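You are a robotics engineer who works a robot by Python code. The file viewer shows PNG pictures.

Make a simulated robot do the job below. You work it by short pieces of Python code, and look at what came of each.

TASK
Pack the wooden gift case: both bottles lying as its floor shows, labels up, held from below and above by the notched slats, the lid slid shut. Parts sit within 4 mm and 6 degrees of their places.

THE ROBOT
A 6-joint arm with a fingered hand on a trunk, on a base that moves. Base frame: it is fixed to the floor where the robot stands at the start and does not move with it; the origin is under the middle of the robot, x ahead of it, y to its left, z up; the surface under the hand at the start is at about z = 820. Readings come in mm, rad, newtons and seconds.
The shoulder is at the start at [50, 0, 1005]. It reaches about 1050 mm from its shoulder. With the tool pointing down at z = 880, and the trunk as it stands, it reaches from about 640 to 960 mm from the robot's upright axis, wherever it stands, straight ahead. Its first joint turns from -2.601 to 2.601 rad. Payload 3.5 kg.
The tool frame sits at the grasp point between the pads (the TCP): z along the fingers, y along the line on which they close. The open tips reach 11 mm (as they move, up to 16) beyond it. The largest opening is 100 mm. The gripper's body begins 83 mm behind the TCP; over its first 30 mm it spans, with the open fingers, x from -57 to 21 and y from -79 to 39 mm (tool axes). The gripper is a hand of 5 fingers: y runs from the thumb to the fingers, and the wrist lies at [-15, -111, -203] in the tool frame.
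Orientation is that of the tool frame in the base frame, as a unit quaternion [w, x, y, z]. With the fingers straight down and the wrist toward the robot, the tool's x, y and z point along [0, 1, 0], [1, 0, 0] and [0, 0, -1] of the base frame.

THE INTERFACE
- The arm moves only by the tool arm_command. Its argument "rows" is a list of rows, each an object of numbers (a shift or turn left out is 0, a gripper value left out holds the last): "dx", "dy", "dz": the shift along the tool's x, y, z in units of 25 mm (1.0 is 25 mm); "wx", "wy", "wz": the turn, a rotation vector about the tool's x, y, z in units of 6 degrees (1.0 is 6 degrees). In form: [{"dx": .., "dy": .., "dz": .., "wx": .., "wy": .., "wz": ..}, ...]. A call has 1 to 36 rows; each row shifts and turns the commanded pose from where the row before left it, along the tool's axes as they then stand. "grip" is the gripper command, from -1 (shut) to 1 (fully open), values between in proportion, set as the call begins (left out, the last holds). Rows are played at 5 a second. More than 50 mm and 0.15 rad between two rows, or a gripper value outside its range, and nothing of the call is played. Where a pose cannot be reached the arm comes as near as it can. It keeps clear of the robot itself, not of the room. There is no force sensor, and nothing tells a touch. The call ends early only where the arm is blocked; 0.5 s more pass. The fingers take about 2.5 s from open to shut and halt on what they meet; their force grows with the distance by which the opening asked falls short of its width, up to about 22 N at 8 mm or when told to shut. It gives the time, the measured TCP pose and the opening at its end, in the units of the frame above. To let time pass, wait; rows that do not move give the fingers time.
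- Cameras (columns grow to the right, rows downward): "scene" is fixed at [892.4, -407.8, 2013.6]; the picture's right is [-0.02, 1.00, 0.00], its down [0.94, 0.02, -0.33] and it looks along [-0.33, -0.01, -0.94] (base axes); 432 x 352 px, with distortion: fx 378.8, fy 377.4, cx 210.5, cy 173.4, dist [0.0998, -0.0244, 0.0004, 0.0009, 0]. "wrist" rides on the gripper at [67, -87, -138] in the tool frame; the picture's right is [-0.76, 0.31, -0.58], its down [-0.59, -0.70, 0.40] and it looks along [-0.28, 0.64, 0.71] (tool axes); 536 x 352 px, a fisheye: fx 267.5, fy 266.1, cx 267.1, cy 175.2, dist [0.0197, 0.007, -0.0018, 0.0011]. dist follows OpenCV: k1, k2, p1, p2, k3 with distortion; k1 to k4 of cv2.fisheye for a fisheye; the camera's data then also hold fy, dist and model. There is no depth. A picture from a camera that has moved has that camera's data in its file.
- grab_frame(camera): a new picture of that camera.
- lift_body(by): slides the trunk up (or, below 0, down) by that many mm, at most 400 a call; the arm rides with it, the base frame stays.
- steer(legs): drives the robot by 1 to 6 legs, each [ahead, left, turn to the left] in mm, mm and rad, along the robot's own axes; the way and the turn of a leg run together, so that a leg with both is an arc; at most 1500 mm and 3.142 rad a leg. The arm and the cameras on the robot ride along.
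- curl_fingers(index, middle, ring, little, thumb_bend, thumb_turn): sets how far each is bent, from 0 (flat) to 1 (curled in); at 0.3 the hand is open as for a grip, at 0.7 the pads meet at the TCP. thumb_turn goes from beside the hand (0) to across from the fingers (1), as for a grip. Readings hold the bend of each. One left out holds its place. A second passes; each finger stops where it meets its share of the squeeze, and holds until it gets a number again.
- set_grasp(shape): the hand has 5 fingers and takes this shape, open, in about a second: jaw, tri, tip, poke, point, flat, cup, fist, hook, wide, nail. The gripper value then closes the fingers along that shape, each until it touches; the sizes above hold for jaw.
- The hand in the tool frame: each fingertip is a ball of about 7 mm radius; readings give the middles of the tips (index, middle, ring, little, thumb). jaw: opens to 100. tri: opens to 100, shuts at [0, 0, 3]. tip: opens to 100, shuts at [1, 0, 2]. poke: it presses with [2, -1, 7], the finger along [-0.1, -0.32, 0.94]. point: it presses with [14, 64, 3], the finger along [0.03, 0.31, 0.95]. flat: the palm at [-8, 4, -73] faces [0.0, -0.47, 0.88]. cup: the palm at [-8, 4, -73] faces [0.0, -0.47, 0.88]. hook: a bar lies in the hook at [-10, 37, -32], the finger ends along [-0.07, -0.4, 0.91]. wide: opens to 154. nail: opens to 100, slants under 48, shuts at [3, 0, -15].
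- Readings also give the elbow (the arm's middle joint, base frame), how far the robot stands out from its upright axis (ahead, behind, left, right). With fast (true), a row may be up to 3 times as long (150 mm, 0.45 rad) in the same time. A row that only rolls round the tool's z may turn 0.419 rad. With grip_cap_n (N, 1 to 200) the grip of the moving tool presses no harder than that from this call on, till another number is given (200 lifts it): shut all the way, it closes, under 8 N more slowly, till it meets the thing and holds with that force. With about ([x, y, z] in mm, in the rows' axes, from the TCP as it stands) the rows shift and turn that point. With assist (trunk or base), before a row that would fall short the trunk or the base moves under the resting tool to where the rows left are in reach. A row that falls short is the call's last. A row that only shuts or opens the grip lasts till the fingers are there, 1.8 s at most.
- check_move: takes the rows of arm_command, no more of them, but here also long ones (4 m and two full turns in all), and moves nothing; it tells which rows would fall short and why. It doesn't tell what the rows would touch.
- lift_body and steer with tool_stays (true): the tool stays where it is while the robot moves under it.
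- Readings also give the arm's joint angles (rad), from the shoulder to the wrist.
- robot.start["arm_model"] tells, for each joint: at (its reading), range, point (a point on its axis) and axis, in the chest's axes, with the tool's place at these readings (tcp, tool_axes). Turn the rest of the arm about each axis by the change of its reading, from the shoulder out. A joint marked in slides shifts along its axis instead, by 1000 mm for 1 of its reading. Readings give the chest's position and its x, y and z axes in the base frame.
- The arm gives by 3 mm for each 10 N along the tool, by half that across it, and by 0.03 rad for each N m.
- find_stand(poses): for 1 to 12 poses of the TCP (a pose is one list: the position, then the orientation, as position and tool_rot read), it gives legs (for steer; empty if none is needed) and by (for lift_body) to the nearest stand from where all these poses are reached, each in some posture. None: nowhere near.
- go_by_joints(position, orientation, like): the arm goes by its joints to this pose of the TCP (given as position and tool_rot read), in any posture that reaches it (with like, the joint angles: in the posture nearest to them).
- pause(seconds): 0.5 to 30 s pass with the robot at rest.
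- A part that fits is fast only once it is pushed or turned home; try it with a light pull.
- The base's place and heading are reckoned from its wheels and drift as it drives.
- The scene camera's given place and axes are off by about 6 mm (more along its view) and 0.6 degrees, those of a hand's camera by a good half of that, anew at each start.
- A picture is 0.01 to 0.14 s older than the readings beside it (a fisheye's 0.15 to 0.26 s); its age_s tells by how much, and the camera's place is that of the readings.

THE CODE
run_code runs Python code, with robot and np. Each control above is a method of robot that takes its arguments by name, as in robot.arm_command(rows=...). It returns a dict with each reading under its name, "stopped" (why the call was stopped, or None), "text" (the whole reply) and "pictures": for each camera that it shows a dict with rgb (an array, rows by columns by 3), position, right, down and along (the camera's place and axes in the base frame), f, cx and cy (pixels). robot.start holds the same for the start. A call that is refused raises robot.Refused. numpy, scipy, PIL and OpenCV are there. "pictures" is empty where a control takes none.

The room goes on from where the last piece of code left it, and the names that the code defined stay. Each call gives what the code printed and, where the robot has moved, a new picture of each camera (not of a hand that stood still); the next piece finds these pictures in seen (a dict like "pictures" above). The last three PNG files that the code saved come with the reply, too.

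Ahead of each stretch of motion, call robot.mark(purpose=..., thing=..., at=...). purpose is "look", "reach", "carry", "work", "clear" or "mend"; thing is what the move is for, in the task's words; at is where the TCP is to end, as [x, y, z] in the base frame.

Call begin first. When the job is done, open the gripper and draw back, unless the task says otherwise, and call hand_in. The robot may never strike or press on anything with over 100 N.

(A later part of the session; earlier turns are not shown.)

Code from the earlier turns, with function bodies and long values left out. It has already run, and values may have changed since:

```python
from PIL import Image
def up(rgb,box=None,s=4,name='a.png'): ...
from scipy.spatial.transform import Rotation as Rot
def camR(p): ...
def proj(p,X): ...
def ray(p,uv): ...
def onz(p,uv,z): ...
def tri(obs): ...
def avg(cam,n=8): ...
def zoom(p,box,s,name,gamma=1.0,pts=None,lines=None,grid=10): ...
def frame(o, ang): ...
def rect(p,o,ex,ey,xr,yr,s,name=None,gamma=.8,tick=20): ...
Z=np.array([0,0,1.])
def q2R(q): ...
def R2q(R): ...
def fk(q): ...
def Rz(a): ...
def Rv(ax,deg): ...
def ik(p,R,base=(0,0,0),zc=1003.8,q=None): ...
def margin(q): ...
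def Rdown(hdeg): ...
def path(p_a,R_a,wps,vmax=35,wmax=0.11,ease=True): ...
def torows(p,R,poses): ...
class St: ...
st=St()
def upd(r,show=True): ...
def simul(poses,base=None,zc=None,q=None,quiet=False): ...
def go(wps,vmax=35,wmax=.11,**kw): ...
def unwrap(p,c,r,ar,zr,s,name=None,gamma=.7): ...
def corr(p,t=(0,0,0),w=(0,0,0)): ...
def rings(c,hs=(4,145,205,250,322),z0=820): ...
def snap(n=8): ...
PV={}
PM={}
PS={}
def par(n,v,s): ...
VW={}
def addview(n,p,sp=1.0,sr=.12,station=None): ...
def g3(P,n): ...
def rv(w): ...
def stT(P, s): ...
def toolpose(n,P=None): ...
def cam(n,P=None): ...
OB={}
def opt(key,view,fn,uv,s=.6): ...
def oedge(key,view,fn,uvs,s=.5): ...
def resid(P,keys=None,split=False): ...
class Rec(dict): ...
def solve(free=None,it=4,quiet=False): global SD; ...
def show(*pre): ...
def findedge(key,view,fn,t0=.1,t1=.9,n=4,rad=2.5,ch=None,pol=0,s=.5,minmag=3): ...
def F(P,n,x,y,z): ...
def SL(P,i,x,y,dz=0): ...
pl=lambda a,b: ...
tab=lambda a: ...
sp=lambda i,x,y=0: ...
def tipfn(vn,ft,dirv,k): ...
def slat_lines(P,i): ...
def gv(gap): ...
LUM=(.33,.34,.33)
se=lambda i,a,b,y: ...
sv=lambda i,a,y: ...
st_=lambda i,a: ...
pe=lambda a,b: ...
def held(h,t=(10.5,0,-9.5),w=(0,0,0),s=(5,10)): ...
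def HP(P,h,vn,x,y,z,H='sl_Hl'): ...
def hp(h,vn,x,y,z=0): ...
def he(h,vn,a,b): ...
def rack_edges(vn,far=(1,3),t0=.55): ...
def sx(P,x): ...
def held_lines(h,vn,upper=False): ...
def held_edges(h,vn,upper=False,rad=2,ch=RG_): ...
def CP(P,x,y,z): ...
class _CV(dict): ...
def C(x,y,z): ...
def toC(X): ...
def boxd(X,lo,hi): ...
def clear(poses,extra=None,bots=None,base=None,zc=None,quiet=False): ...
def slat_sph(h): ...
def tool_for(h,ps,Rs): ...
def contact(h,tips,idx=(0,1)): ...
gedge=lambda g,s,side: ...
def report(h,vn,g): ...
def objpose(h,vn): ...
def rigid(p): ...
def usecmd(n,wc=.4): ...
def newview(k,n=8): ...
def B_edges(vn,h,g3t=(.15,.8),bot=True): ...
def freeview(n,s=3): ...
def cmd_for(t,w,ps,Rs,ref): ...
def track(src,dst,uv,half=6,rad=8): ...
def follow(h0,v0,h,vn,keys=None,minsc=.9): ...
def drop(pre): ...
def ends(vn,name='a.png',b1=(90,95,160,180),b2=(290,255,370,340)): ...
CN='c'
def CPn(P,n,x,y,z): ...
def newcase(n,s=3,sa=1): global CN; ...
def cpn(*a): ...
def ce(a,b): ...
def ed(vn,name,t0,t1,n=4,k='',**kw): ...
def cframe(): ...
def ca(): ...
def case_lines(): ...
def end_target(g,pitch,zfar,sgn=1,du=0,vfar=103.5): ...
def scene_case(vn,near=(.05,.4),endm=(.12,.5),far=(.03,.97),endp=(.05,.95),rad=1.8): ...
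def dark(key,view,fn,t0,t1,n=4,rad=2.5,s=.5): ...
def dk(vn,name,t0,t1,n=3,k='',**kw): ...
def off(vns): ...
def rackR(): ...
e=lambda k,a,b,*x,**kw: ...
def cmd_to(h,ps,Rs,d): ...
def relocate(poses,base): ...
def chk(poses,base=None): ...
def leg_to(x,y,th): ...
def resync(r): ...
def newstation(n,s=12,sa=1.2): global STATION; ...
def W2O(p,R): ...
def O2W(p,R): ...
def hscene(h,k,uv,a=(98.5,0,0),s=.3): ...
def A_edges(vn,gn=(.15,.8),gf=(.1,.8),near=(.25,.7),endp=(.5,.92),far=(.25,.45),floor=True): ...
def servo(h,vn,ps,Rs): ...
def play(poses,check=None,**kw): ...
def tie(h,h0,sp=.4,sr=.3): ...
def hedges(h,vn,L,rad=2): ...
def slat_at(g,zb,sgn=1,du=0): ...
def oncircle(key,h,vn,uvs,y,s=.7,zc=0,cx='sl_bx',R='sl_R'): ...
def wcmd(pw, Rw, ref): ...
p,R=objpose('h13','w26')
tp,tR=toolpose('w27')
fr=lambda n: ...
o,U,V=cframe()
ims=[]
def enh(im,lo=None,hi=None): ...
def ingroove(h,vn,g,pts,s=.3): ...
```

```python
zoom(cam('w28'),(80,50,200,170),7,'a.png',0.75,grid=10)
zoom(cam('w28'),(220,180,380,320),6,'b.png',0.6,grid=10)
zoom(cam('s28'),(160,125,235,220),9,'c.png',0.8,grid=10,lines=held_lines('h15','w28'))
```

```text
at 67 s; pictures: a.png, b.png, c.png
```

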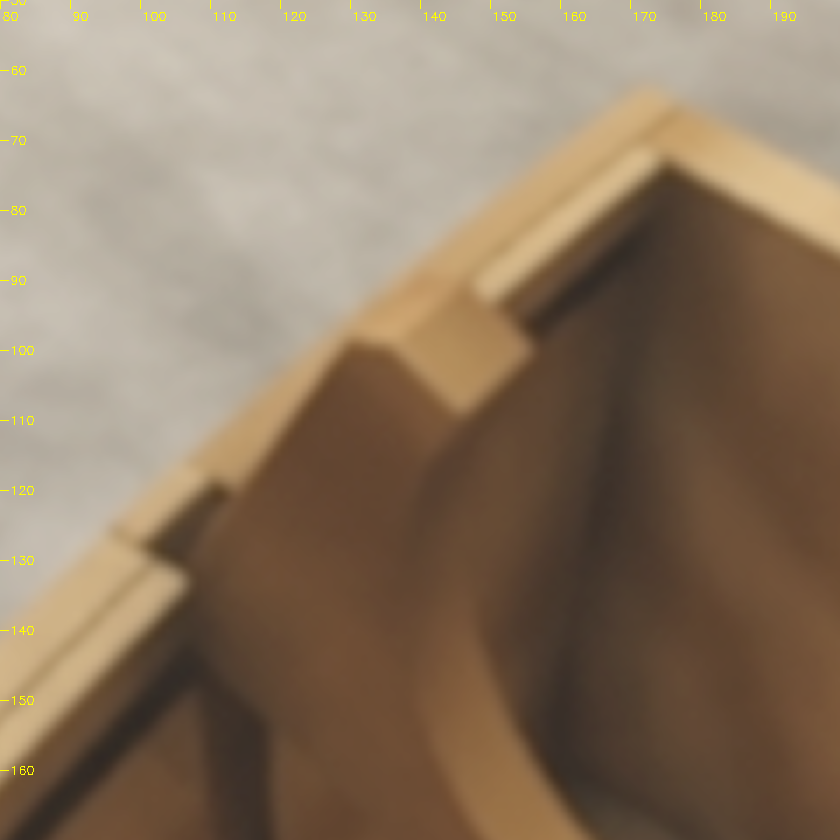

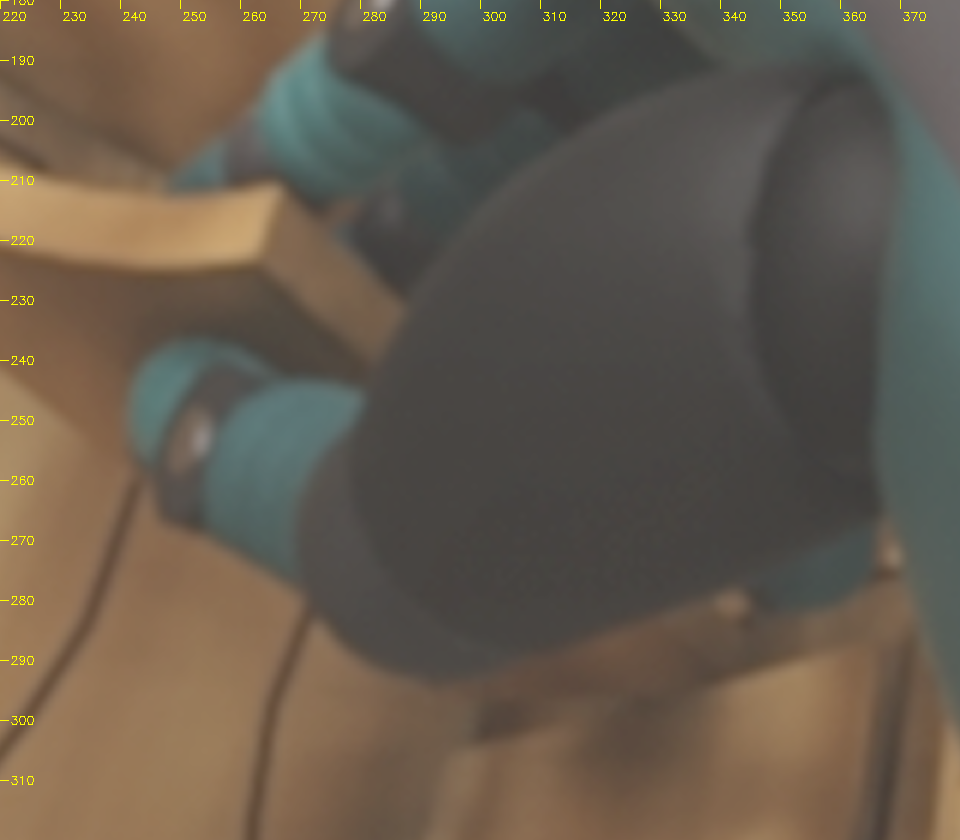

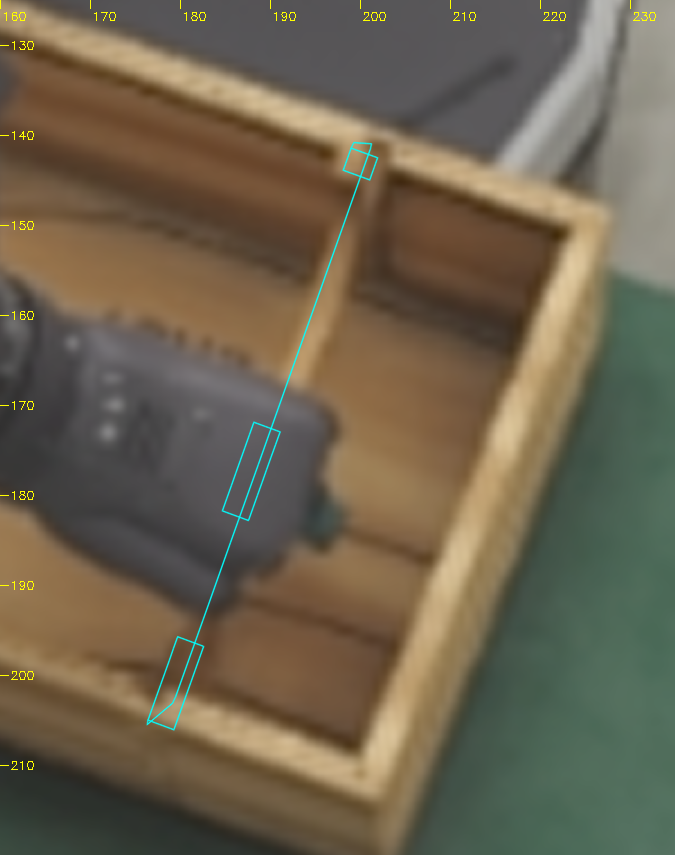

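```python
def fitA(k,h,cp,sp,sc=None,ing=None,bot=True):
    vn='w%d'%k
    CP={'g+':('A+gw','-(W-T)','H'),'g-':('A-gw','-(W-T)','H'),'ci':('L-TE','-W+T','H'),'co':('L','-W','H')}
    for n,uv in cp.items(): opt('c%d_%s'%(k,n),vn,cpn(*CP[n]),uv,.7)
    for a,uv in sp.items(): opt('%s_%s'%(h,a),vn,hp(h,vn,*a),uv)
    if sc: hscene(h,k,sc)
    if ing: ingroove(h,vn,'A',ing)
    fr=lambda n:n.startswith((h,vn,CN))
    solve(fr,quiet=True)
    scene_case('s%d'%k,near=(.05,.35),endm=(.12,.5))
    n=[len(dk(vn,nm,a,b)) for nm,a,b in (('bO',.2,.9),('bI',.6,.95),('bB',.1,.9))]+[len(ed(vn,'endp',.45,.92)),len(ed(vn,'endpi',.45,.9)),len(ed(vn,'near',.28,.55,4,ch=(1,0,-1)))]
    if bot: hedges(h,vn,{'bot':((85,-1,1),(15,-1,1),0,1,6,LUM)},rad=3)
    solve(fr); print(n); show(h,vn,CN)
    for a in [('E',0,1),('-E',0,1),('E',0,0),('-E',0,0)]: print(a,toC(HP(PV,h,vn,*a)))
    p,R=objpose(h,vn); print('slat rot vs seated (U,V,Z)',np.degrees(Rot.from_matrix(R@Rdown(ca()+90).T).as_rotvec())@np.array([U,V,Z]).T,'tool',toC(toolpose(vn)[0]))
    zoom(cam(vn),(40,30,400,330),3.2,'a.png',0.7,lines=held_lines(h,vn)+case_lines(),grid=50)
o,U,V=cframe()
fitA(28,'h15',{'g-':(107,132.8),'ci':(175.3,73.2),'co':(172.5,61.8)},{('d',-1):(145.7,108.7),('d',1):(156,99.8),('c',1):(266.3,210.5),('c',-1):(262.5,223),('E',-1,.04):(130,98.7)},(199.2,143.4),[('E',0,1),('-E',0,0)])
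```

```text
rms 0.51 worst [('h3sb', np.float64(2.2)), ('h10_7', np.float64(2.1)), ('w3s1f', np.float64(2.1)), ('w24near2', np.float64(1.9)), ('h7_6', np.float64(1.9)), ('h13c', np.float64(1.9))]
[3, 3, 3, 4, 4, 2]
c4_x=480.22±0.13  c4_y=-579.15±0.10  c4_a=-19.37±0.06  w28tx=0.27±0.18  w28wx=-0.02±0.10  w28ty=0.20±0.30  w28wy=-0.06±0.10  w28tz=-2.29±0.25  w28wz=-0.05±0.10  h15tx=5.44±0.15  h15wx=1.78±0.37  h15ty=1.53±0.29  h15wy=11.85±0.39  h15tz=-17.56±0.42  h15wz=0.26±0.16
('E', 0, 1) [ 100.7  -104.36  117.98]
('-E', 0, 1) [99.27 85.45 35.32]
('E', 0, 0) [102.27 -84.31 163.99]
('-E', 0, 0) [100.85 105.49  81.33]
slat rot vs seated (U,V,Z) [23.54 -1.86 -0.02] tool [100.02  12.37 104.36]
at 67 s; pictures: a.png
```

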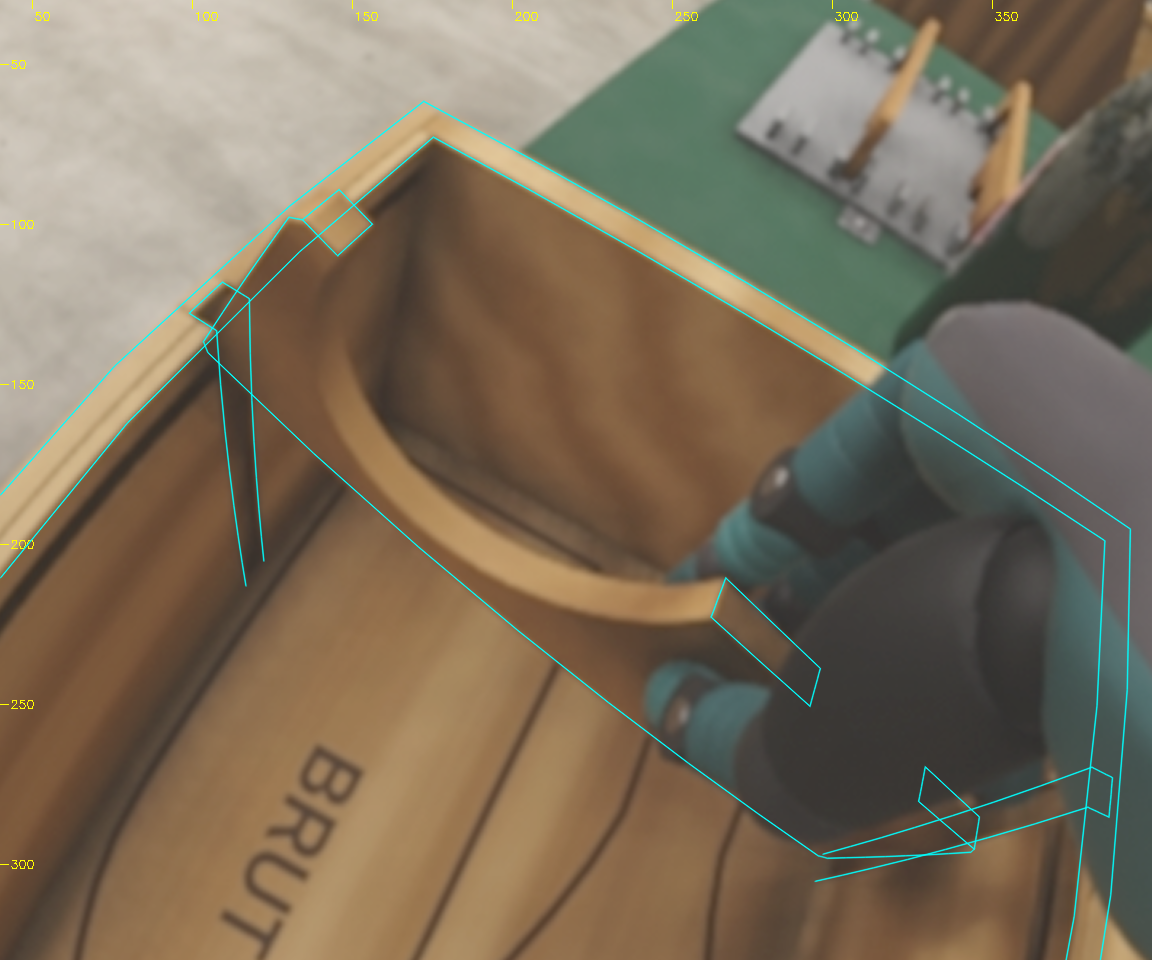

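```python
for i in range(1,16):
    if 'h%dtx'%i in PV: print(i,g3(PV,'h%dt'%i),g3(PV,'h%dw'%i))
def near_target(tilt,vn,zn,du=0,g='A',H='sl_Hl',roll=0):
    o,U,V=cframe(); R=Rv(V,roll)@Rv(U,tilt)@Rdown(ca()+90)
    return C(PV['c_'+g]+du,vn,zn)-R@np.array([PV['sl_E'],0,PV[H]]),R
p,R=near_target(23.54,-104.36,117.98); print(toC(p),toC(objpose('h15','w28')[0]))
wp=[near_target(20,-106.6,122.5,roll=-.7),near_target(16,-106.8,123,roll=-.7),near_target(12.6,-106.6,123,roll=-.7),near_target(8,-104.2,122,roll=-.7),near_target(6.5,-103.8,117,roll=-.7)]
cm=[servo('h15','w28',*x) for x in wp]
for c in cm: print(c[0]-st.cp)
fin=[servo('h15','w28',*near_target(0,-103.5,z)) for z in (95,7.4)]
ps=path(st.cp,st.cR,cm+fin,15,.05); simul(ps)
clear([tool_for('h15',*near_target(0,-103.5,7.4))])
```

```text
1 [ 11.27   4.21 -11.18] [ 3.08  1.42 11.93]
2 [ 9.85  3.23 -9.55] [ 2.32 -2.67 10.9 ]
3 [ 9.53  2.29 -9.74] [ 0.53 -2.91 10.17]
4 [ 9.33  1.68 -9.8 ] [ 0.62 -2.31  8.91]
5 [  9.13   1.56 -11.03] [-1.2  -1.71 10.34]
6 [  9.57   1.29 -11.05] [2.79 2.18 0.42]
7 [ 11.42   1.4  -10.71] [ 2.56 -0.14  2.02]
8 [  9.86   3.26 -10.69] [ 2.29 -0.5  10.97]
9 [  9.66   3.02 -10.85] [ 1.89  0.36 10.52]
10 [ 10.83   0.83 -13.18] [1.31 2.4  1.98]
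11 [ 10.51   0.95 -13.02] [1.24 2.43 2.12]
12 [  9.95   1.14 -13.12] [1.06 3.88 2.07]
13 [  4.32   0.95 -70.77] [ 2.04 27.89  0.79]
14 [  6.98   2.28 -18.77] [ 3.1  12.45  0.6 ]
15 [  5.44   1.53 -17.56] [ 1.78 11.85  0.26]
[100.91  10.59 122.67] [101.56  10.59 122.66]
[-1.59  0.36 11.74]
[-1.58  0.47 20.44]
[-1.66  0.58 27.4 ]
[-0.36  0.26 35.77]
[-0.46  0.34 33.8 ]
n 17 min margins [1.95 0.63 9.   0.06 2.17 0.59 1.43] min|q6| 0.96 end q [ 0.57  1.3   0.    0.03  0.69 -0.96 -1.57] max step [0.01 0.03 0.   0.01 0.01 0.05 0.03]
{'hand/case': (16.6, 0, 9)}
at 67 s; pictures: none, as the robot has not moved
```

```python
wp=[near_target(*a,roll=-1.0) for a in [(20,-106.4,122.5),(16,-106.6,123),(12.6,-106.4,123),(8,-104.4,122),(6.5,-103.8,117)]]
cm=[servo('h15','w28',*x) for x in wp]
robot.mark(purpose='mend',thing='lower notched slat',at=[float(x) for x in cm[-1][0]])
go(cm,vmax=6,wmax=.04)
newview(29)
tie('h16','h15',2,3)
zoom(cam('w29'),(40,30,400,330),3.2,'a.png',0.7,lines=held_lines('h16','w29')+case_lines(),grid=50)
zoom(cam('w29'),(80,50,200,170),7,'b.png',0.75,grid=10)
zoom(cam('s29'),(160,125,235,220),9,'c.png',0.8,grid=10,lines=held_lines('h16','w29'))
```

```text
t 69.2 stopped None pos [ 525.4 -480.6  960. ] err [-0.85 -1.18 -0.5 ] rot err deg [ 0.11 -0.07 -0.2 ] gap 5.9
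 q [0.593, 1.496, 0.0, 0.035, 0.623, -1.22, -1.37] chest [-66.3, -640.3, 1199.9] base [-68.8, -641.2, 0.633]
 tips [[5.3, 11.5, 3.9], [-12.6, 10.6, 5.6], [-22.2, -21.4, -51.8], [-33.2, -19.6, -55.1], [-0.1, -8.6, 2.3]] bend [0.67, 0.65, 1.0, 1.0, 0.7, 1.0]
at 69 s; pictures: scene, wrist, a.png, b.png, c.png
```

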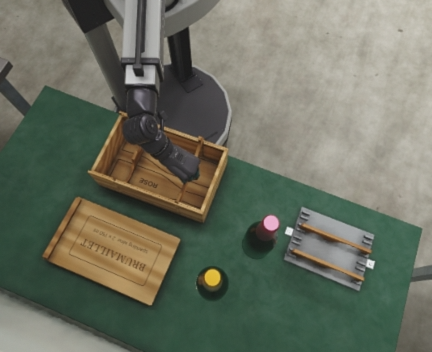

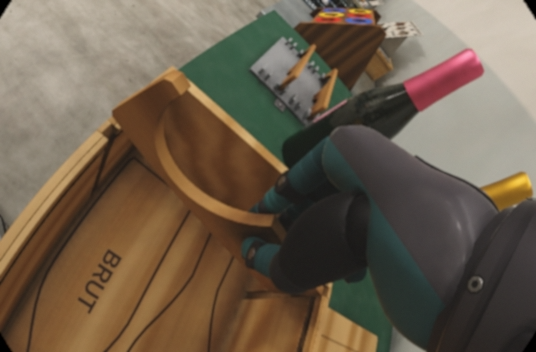

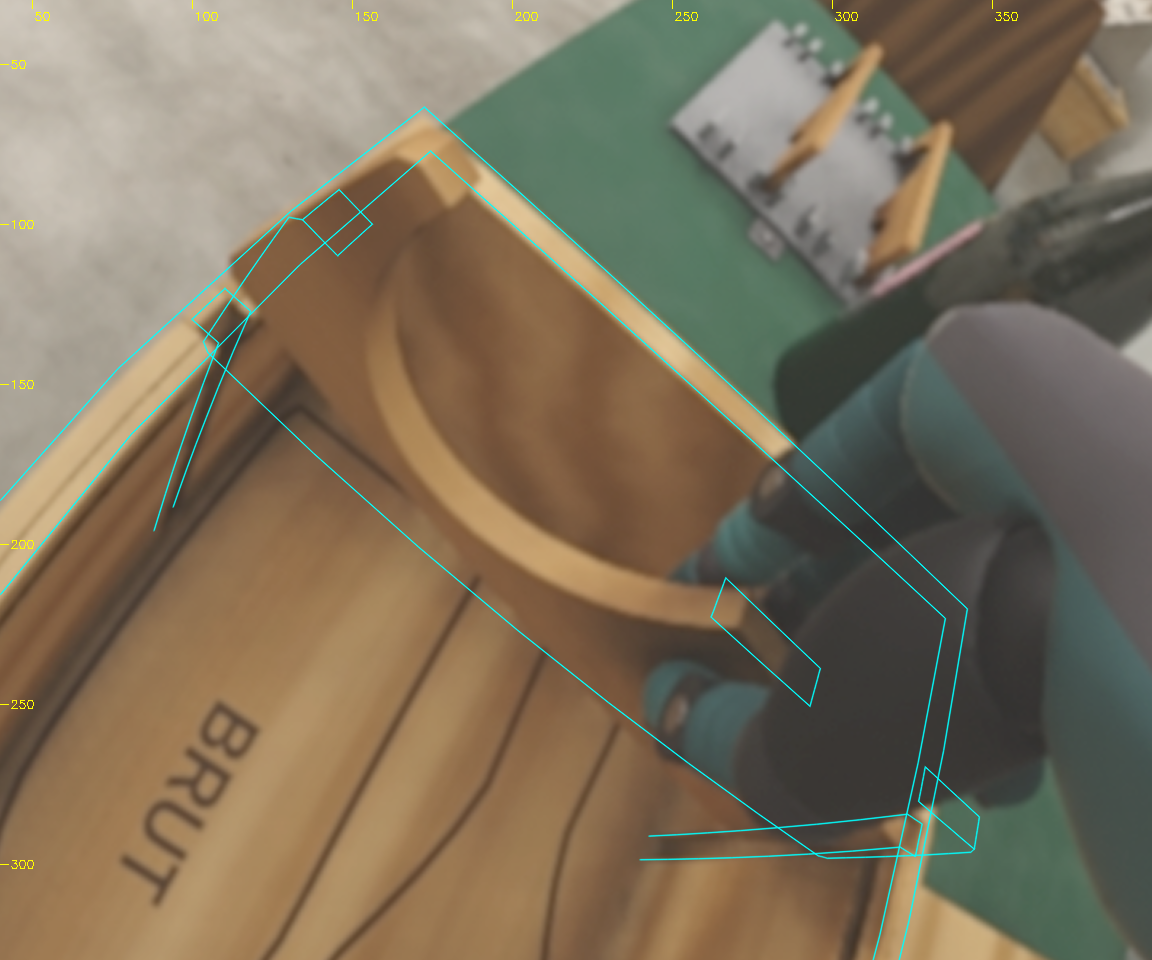

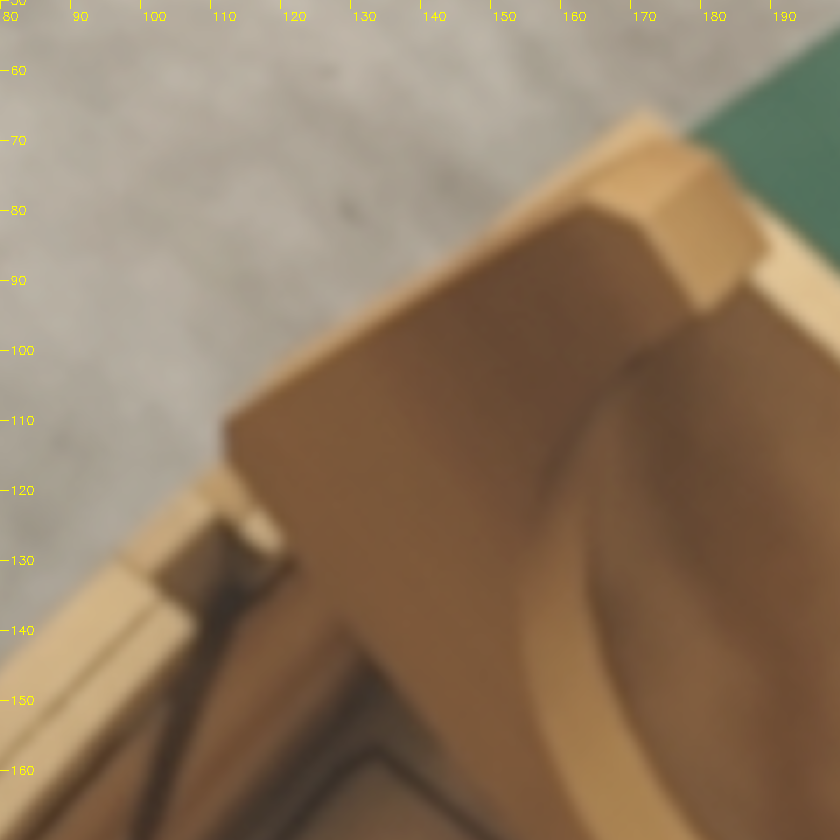

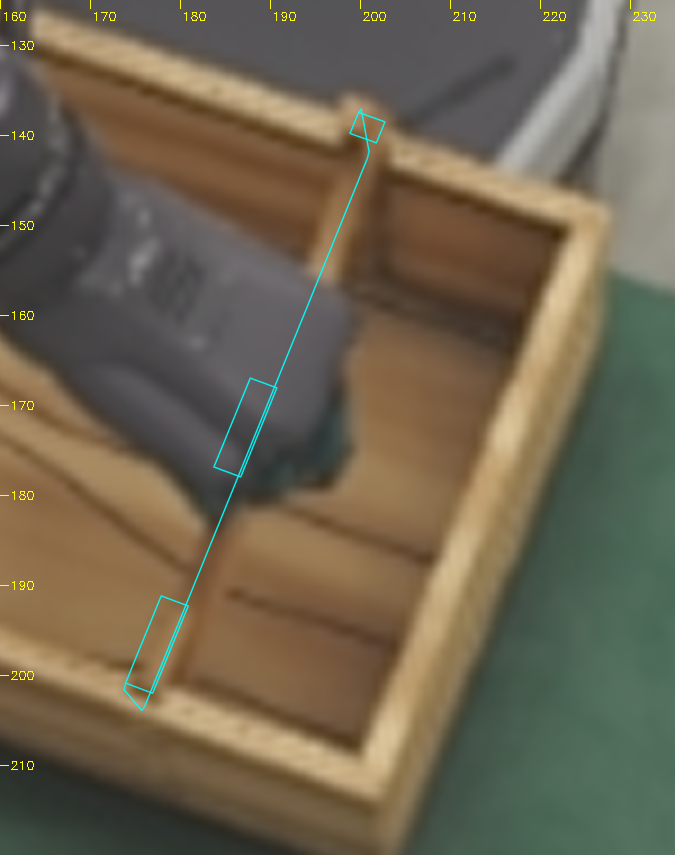

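```python
drop('h16tie'); PV['h16wy']=23
for k in 'xyz': PS['h16w'+k]=10
PM['h16wy']=23
fitA(29,'h16',{'g-':(108,139),'g+':(120.5,128.5),'co':(172.3,65)},{('d',-1):(180.7,94.7),('d',1):(190.2,85.5),('E',-1,.04):(163.5,79.5),('E',-1,.96):(111.5,110.3),('Lb',-1,1):(112.3,116.7),('c',-1):(271.3,226)},(200.2,137.6),[('-E',0,0)])
zoom(cam('w29'),(220,200,380,340),6,'b.png',0.6,grid=10)
zoom(cam('s29'),(160,125,235,220),9,'c.png',0.8,grid=10,lines=held_lines('h16','w29'))
```

```text
rms 0.52 worst [("h16_('E', -1, 0.96)", np.float64(2.3)), ('h3sb', np.float64(2.2)), ('h10_7', np.float64(2.1)), ('w3s1f', np.float64(2.1)), ('w24near2', np.float64(1.9)), ('h7_6', np.float64(1.9))]
[3, 3, 2, 4, 4, 2]
c4_x=480.24±0.10  c4_y=-579.15±0.08  c4_a=-19.36±0.05  w29tx=-0.60±0.18  w29wx=0.09±0.10  w29ty=1.59±0.37  w29wy=0.11±0.10  w29tz=0.46±0.34  w29wz=-0.09±0.10  h16tx=0.73±0.16  h16wx=2.63±0.39  h16ty=1.69±0.34  h16wy=24.76±0.26  h16tz=-18.68±0.47  h16wz=0.33±0.18
('E', 0, 1) [ 101.59 -105.71  146.62]
('-E', 0, 1) [99.5  89.12 76.63]
('E', 0, 0) [102.98 -88.73 193.85]
('-E', 0, 0) [100.9  106.1  123.86]
slat rot vs seated (U,V,Z) [19.76 -1.69 -0.3 ] tool [100.55  11.04 140.28]
at 69 s; pictures: a.png, b.png, c.png
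```

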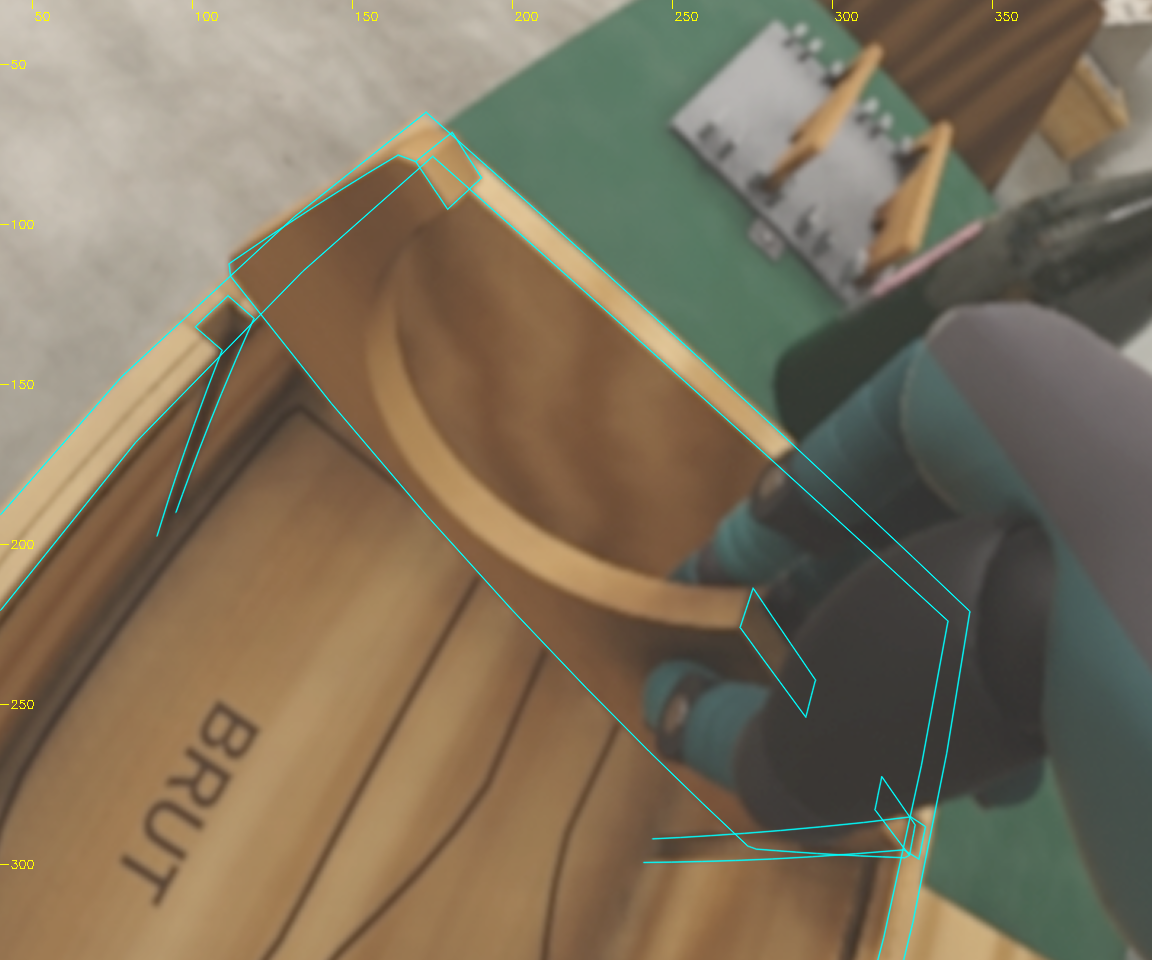

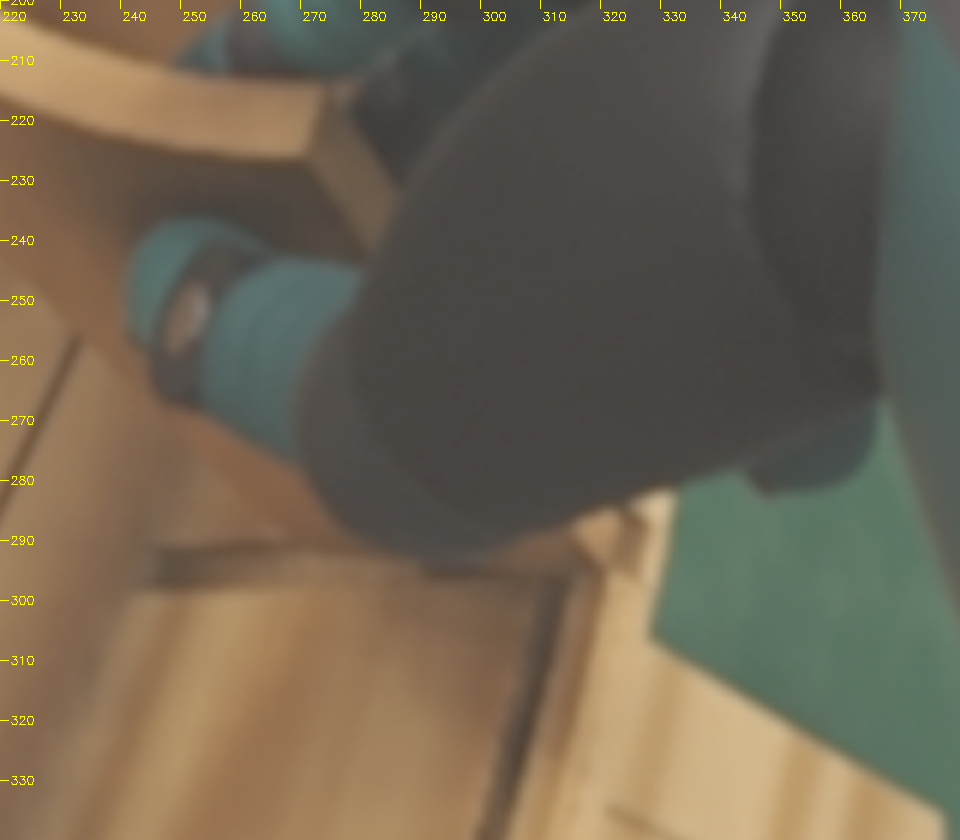

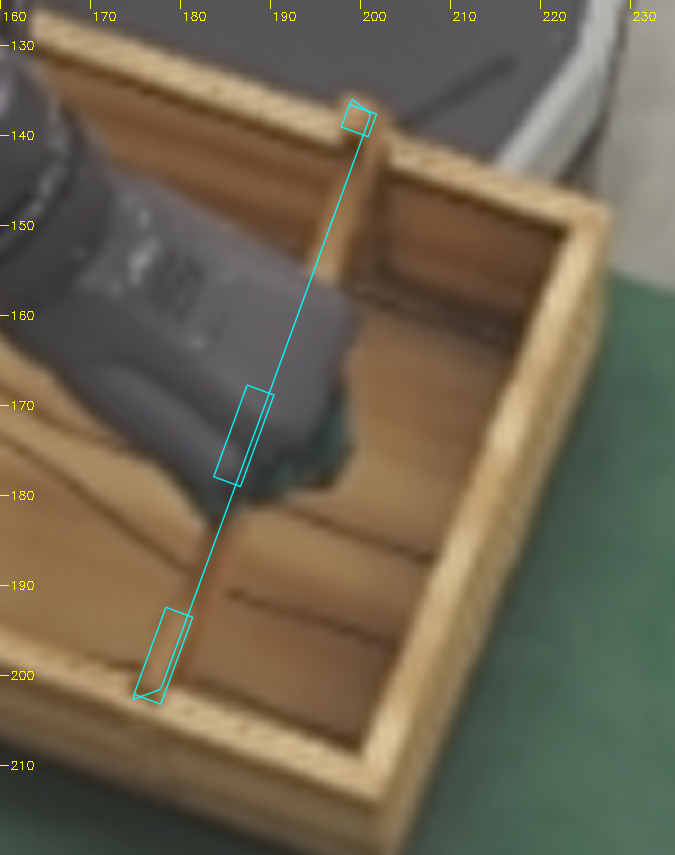

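```python
R15,R16=rv(g3(PV,'h15w')),rv(g3(PV,'h16w')); t15,t16=g3(PV,'h15t'),g3(PV,'h16t')
A=(R16-R15)[np.ix_([0,2],[0,2])]; cs=np.linalg.solve(A,(t15-t16)[[0,2]]); print('centre of slip, slat coords',cs,'tool',t16+R16@np.array([cs[0],0,cs[1]]))
def far_target(tilt,vf,zf,du=0,g='A',H='sl_Hl',roll=-1.2):
    o,U,V=cframe(); R=Rv(V,roll)@Rv(U,tilt)@Rdown(ca()+90)
    return C(PV['c_'+g]+du,vf,zf)-R@np.array([-PV['sl_E'],0,PV[H]]),R
wp=[far_target(19.8,88,100),far_target(19.8,90,122),far_target(19.8,101,131),far_target(19.8,113,128)]
cm=[servo('h16','w29',*x) for x in wp]
pc=np.array([cs[0],0,cs[1]]); pt=t16+R16@pc
def slip_cmd(tilt,vf,zf,inh):
    p,R=far_target(tilt,vf,zf); Rh=Rv(np.array([0,1.,0]),inh-24.76)@R16; Rt=R@Rh.T
    return wcmd(p+R@pc-Rt@pt,Rt,'w29')
cm2=[slip_cmd(14,113,125.2,16.5),slip_cmd(8,113,125.6,8),slip_cmd(3,113,126,0)]
for c in cm+cm2: print(c[0]-st.cp,np.degrees(Rot.from_matrix(c[1]@st.cR.T).as_rotvec()))
ps=path(st.cp,st.cR,cm,14,.05)+path(*cm[-1],cm2,6,.03); simul(ps)
```

```text
centre of slip, slat coords [-11.37  18.31] tool [-1.92  0.73  2.68]
[-0.74  1.15 23.42] [ 0.48 -0.13  0.  ]
[ 1.18  0.5  45.42] [ 0.48 -0.13  0.  ]
[11.62 -2.99 54.41] [ 0.48 -0.13  0.  ]
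[23.   -6.79 51.4 ] [ 0.48 -0.13  0.  ]
[17.54 -5.15 40.71] [1.25 2.21 0.32]
[12.73 -3.75 32.37] [1.98 4.6  0.64]
[ 9.45 -2.83 25.14] [2.85 7.47 0.92]
n 16 min margins [1.95 0.81 9.   0.14 2.21 0.62 1.64] min|q6| 1.23 end q [ 0.61  1.54  0.    0.07  0.65 -1.39 -1.3 ] max step [0.01 0.02 0.   0.01 0.01 0.02 0.01]
at 69 s; pictures: none, as the robot has not moved
```

```python
robot.mark(purpose='mend',thing='lower notched slat',at=[float(x) for x in cm2[-1][0]])
play(ps)
newview(30)
Rh=Rv(np.array([0,1.,0]),-24.76)@R16
held('h17',pt-Rh@pc,np.degrees(Rot.from_matrix(Rh).as_rotvec()))
zoom(cam('w30'),(40,60,400,350),3.2,'a.png',0.7,lines=held_lines('h17','w30')+case_lines(),grid=50)
zoom(cam('w30'),(70,70,190,190),7,'b.png',0.75,grid=10)
zoom(cam('s30'),(160,125,235,220),9,'c.png',0.8,grid=10,lines=held_lines('h17','w30'))
```

```text
t 72.8 stopped None pos [ 535.  -483.1  986.1] err [-0.7  -0.86  0.46] rot err deg [ 0.01 -0.21 -0.12] gap 6.2
 q [0.62, 1.545, 0.0, 0.072, 0.654, -1.389, -1.3] chest [-66.1, -640.4, 1199.9] base [-68.8, -641.2, 0.633]
 tips [[5.3, 11.5, 3.9], [-13.3, 10.5, 5.2], [-22.2, -21.4, -51.8], [-33.2, -19.6, -55.1], [-0.1, -8.6, 2.3]] bend [0.67, 0.65, 1.0, 1.0, 0.7, 1.0]
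at 73 s; pictures: scene, wrist, a.png, b.png, c.png
```

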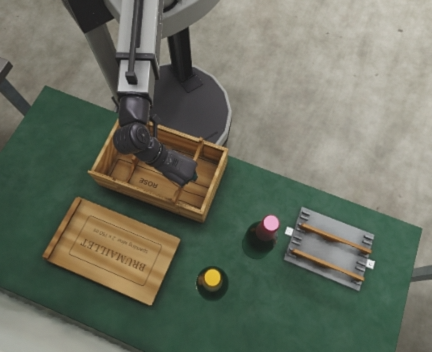

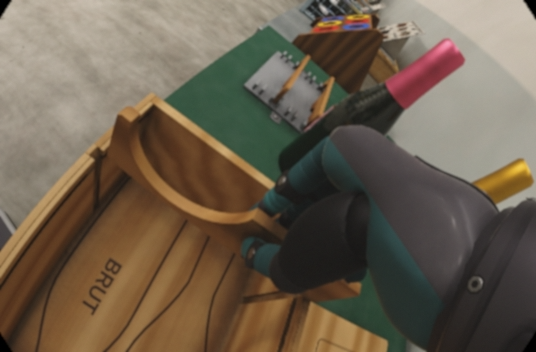

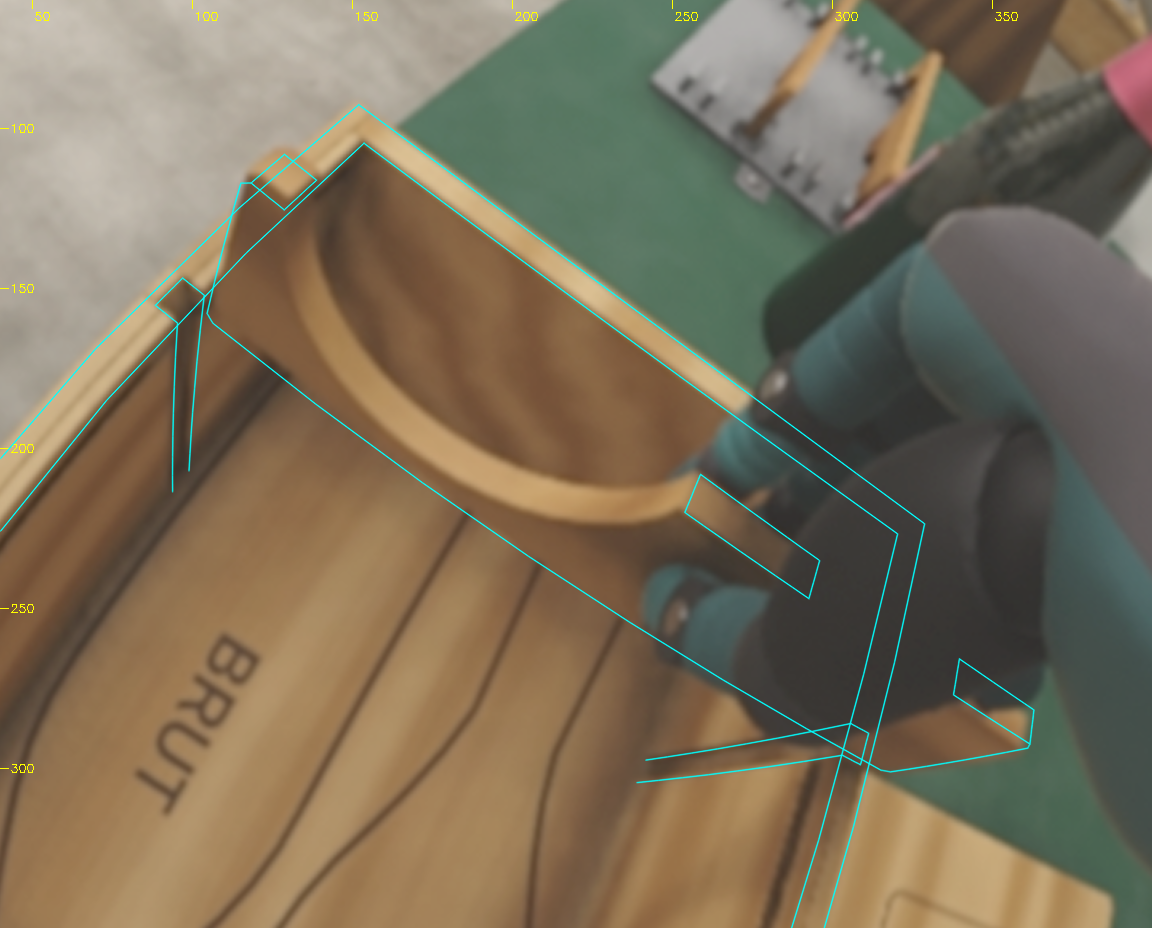

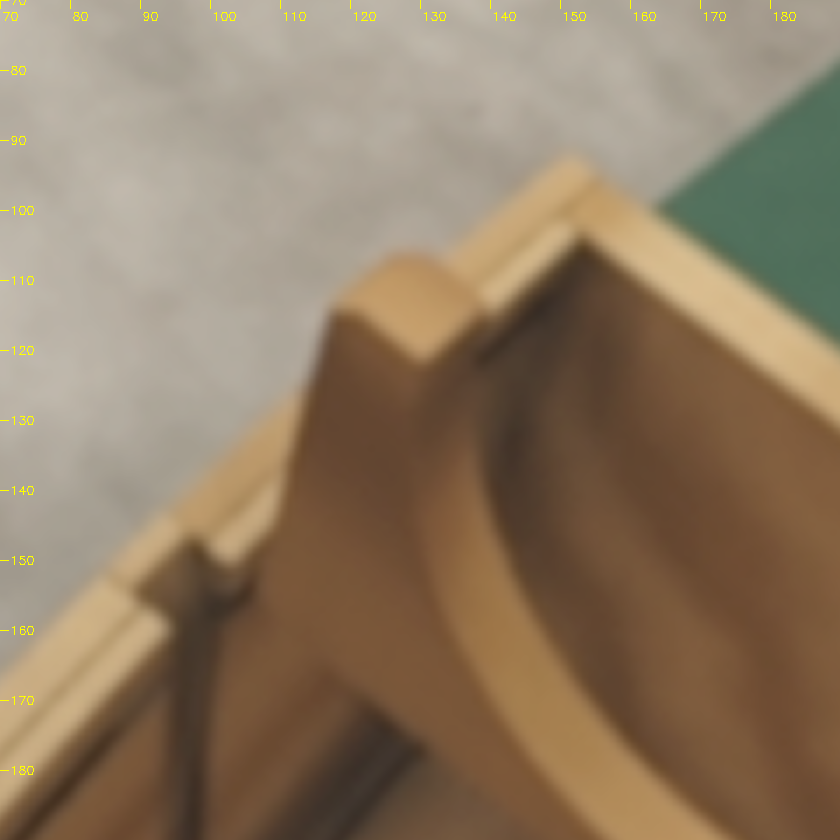

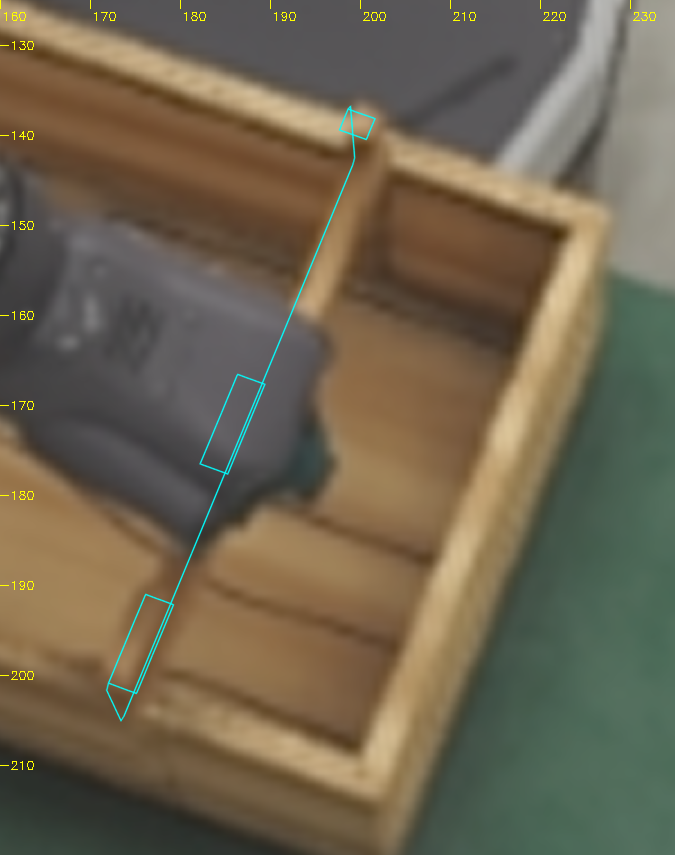

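```python
zoom(cam('w30'),(280,255,380,335),9,'b.png',0.7,grid=10)
zoom(cam('w30'),(220,190,320,270),9,'c.png',0.7,grid=10)
```

```text
at 73 s; pictures: b.png, c.png
```

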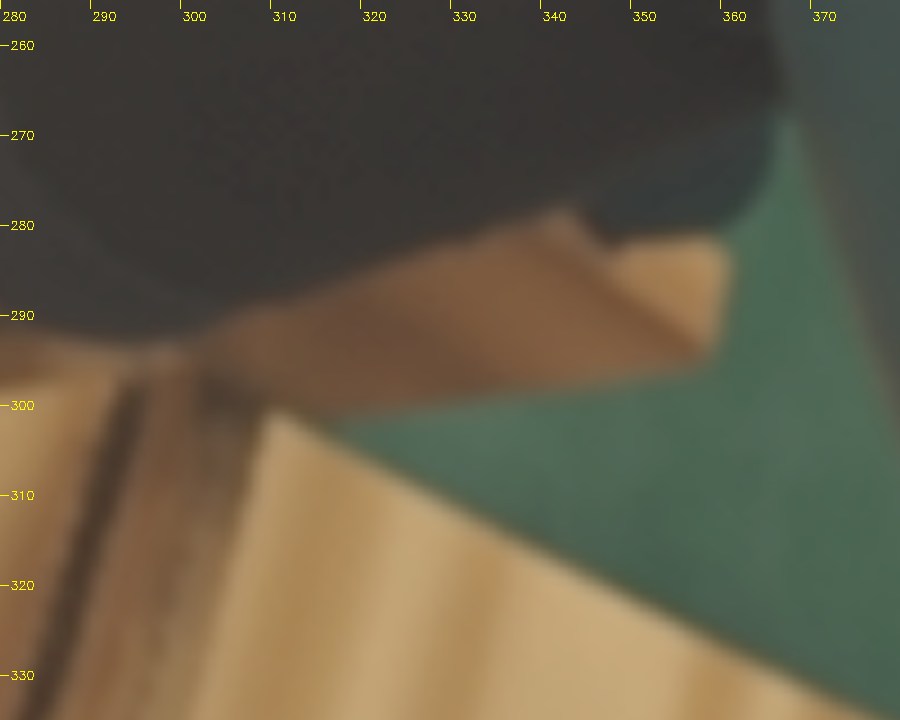

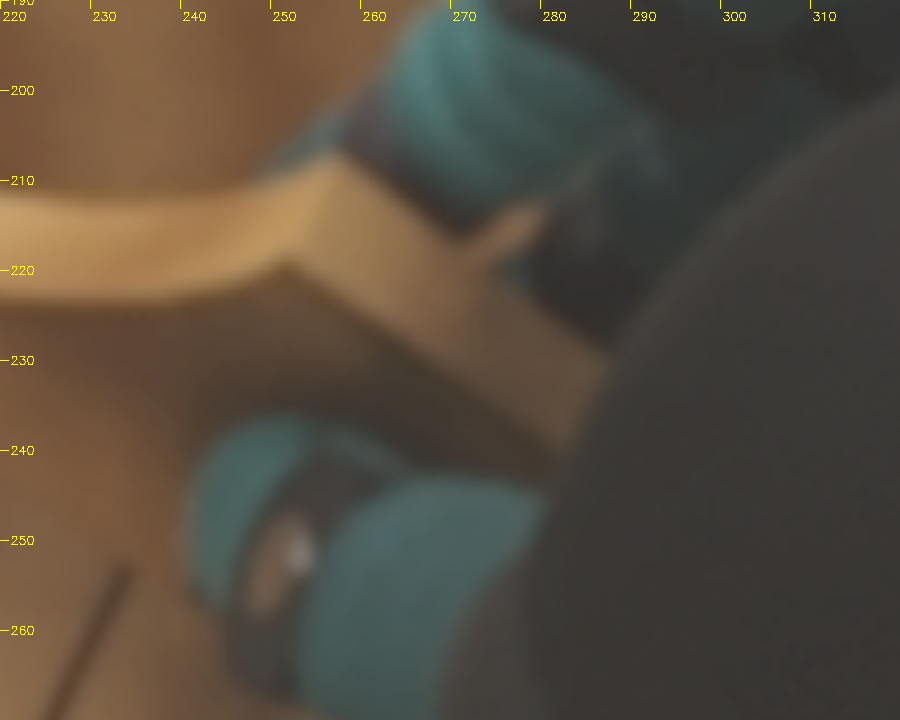

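```python
drop("h16_('E', -1, 0.96)")
opt('c30_fg','w30',cpn('A-gw','W-T','G0'),(292.6,297.5),3); drop('c30_fg')
oedge('h17fe','w30',he('h17','w30',('-E',-1,0),('-E',-1,1)),[(322,301.6),(335,299.7),(350,297.6)],.6)
oedge('h17ft','w30',he('h17','w30',('-Lb',-1,0),('a',-1,0)),[(343,283.6),(350,288.7),(356,293)],.7)
oedge('h17mt','w30',he('h17','w30',('b',-1,0),('c',-1,0)),[(258,223.4),(270,231.8),(280,239)],.7)
fitA(30,'h17',{'g-':(94.8,159.7),'g+':(103,151.3),'ci':(153,103.7),'co':(151.6,91.3)},{('d',-1):(130.3,121.7),('d',1):(139.6,113.5),('E',-1,.05):(117.2,114.3),('c',-1):(252.3,219.2),('c',1):(257.4,207.3),('-Lb',-1,0):(358.8,295.3)},(199.9,138.6))
findedge('w30gf','w30',gedge('A','-','+'),.1,.8,4,ch=LUM,rad=2); findedge('w30gn','w30',gedge('A','+','-'),.2,.8,4,ch=LUM,rad=1.5); findedge('w30gn2','w30',gedge('A','-','-'),.2,.8,4,ch=LUM,rad=1.5)
findedge('w30fl','w30',ce(('A-10','W-T','E'),('A-60','W-T','E')),0,1,4,ch=LUM,rad=2); drop('w30fl')
hedges('h17','w30',{'fe':(('-E',-1,.1),('-E',-1,.85),0,1,4,(1,-1,0))})
solve(lambda n:n.startswith(('h17','w30',CN))); show('h17','w30'); report('h17','w30','A')
print({k:np.round(v,1) for k,v in resid(PV,[k for k in OB if k.startswith(('h17','w30g','c30'))],True).items()})
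zoom(cam('w30'),(40,60,400,350),3.2,'a.png',0.7,lines=held_lines('h17','w30')+case_lines(),grid=50)
```

```text
rms 0.53 worst [('w30bB', np.float64(2.4)), ('h3sb', np.float64(2.2)), ('h10_7', np.float64(2.1)), ('w3s1f', np.float64(2.1)), ('w24near2', np.float64(1.9)), ('h7_6', np.float64(1.9))]
[3, 3, 3, 4, 4, 2]
c4_x=480.24±0.09  c4_y=-579.15±0.07  c4_a=-19.36±0.04  w30tx=1.04±0.23  w30wx=-0.05±0.10  w30ty=-0.27±0.42  w30wy=-0.08±0.10  w30tz=-0.38±0.41  w30wz=-0.01±0.10  h17tx=10.18±0.19  h17wx=1.96±0.37  h17ty=1.75±0.23  h17wy=0.53±0.24  h17tz=-15.04±0.33  h17wz=2.13±0.15
('E', 0, 1) [103.06 -92.21 137.57]
('-E', 0, 1) [ 98.97 114.46 126.23]
('E', 0, 0) [103.76 -89.45 187.69]
('-E', 0, 0) [ 99.67 117.23 176.35]
slat rot vs seated (U,V,Z) [ 3.15 -0.84 -1.11] tool [100.45  23.4  166.5 ]
rms 0.53 worst [('w30bB', np.float64(2.5)), ('h3sb', np.float64(2.2)), ('h10_7', np.float64(2.1)), ('w3s1f', np.float64(2.1)), ('w24near2', np.float64(1.9)), ('h7_6', np.float64(1.9))]
w30tx=1.10±0.22  w30wx=-0.04±0.10  w30ty=0.08±0.28  w30wy=-0.12±0.10  w30tz=-0.76±0.30  w30wz=-0.03±0.08  h17tx=10.12±0.19  h17wx=1.85±0.36  h17ty=1.79±0.22  h17wy=0.71±0.23  h17tz=-15.00±0.32  h17wz=1.97±0.14
('E', 0, 1) [  2.39 -92.33  11.24]
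('-E', 0, 1) [ -1.16 114.32  -0.63]
('E', 0, 0) [  2.98 -89.44  61.36]
('-E', 0, 0) [ -0.58 117.21  49.49]
{'h17fe': array([ 0. , -0. ,  0.4,  0.1]), 'h17ft': array([ 0.2, -0.2, -0.5]), 'h17mt': array([0. , 0.6, 0.7]), 'c30_g-': array([-0.4, -0.3]), 'c30_g+': array([-0.1, -0.7]), 'c30_ci': array([ 0.1, -0.4]), 'c30_co': array([-0.2,  0.1]), "h17_('d', -1)": array([-0.5,  0.6]), "h17_('d', 1)": array([ 1.2, -0.7]), "h17_('E', -1, 0.05)": array([-1.1, -0.4]), "h17_('c', -1)": array([0.2, 0.1]), "h17_('c', 1)": array([0.4, 0.4]), "h17_('-Lb', -1, 0)": array([-0.1, -1.4]), 'h17s30_98.5': array([1.3, 0.5]), 'h17bot': array([ 0.2, -0.1]), 'w30gf': array([ 0.4,  0.2,  0.1, -0.1]), 'w30gn': array([-0.5, -0.2, -0.7, -0.5]), 'w30gn2': array([-0.4, -0.7,  0.8, -0.4])}
at 73 s; pictures: a.png
```

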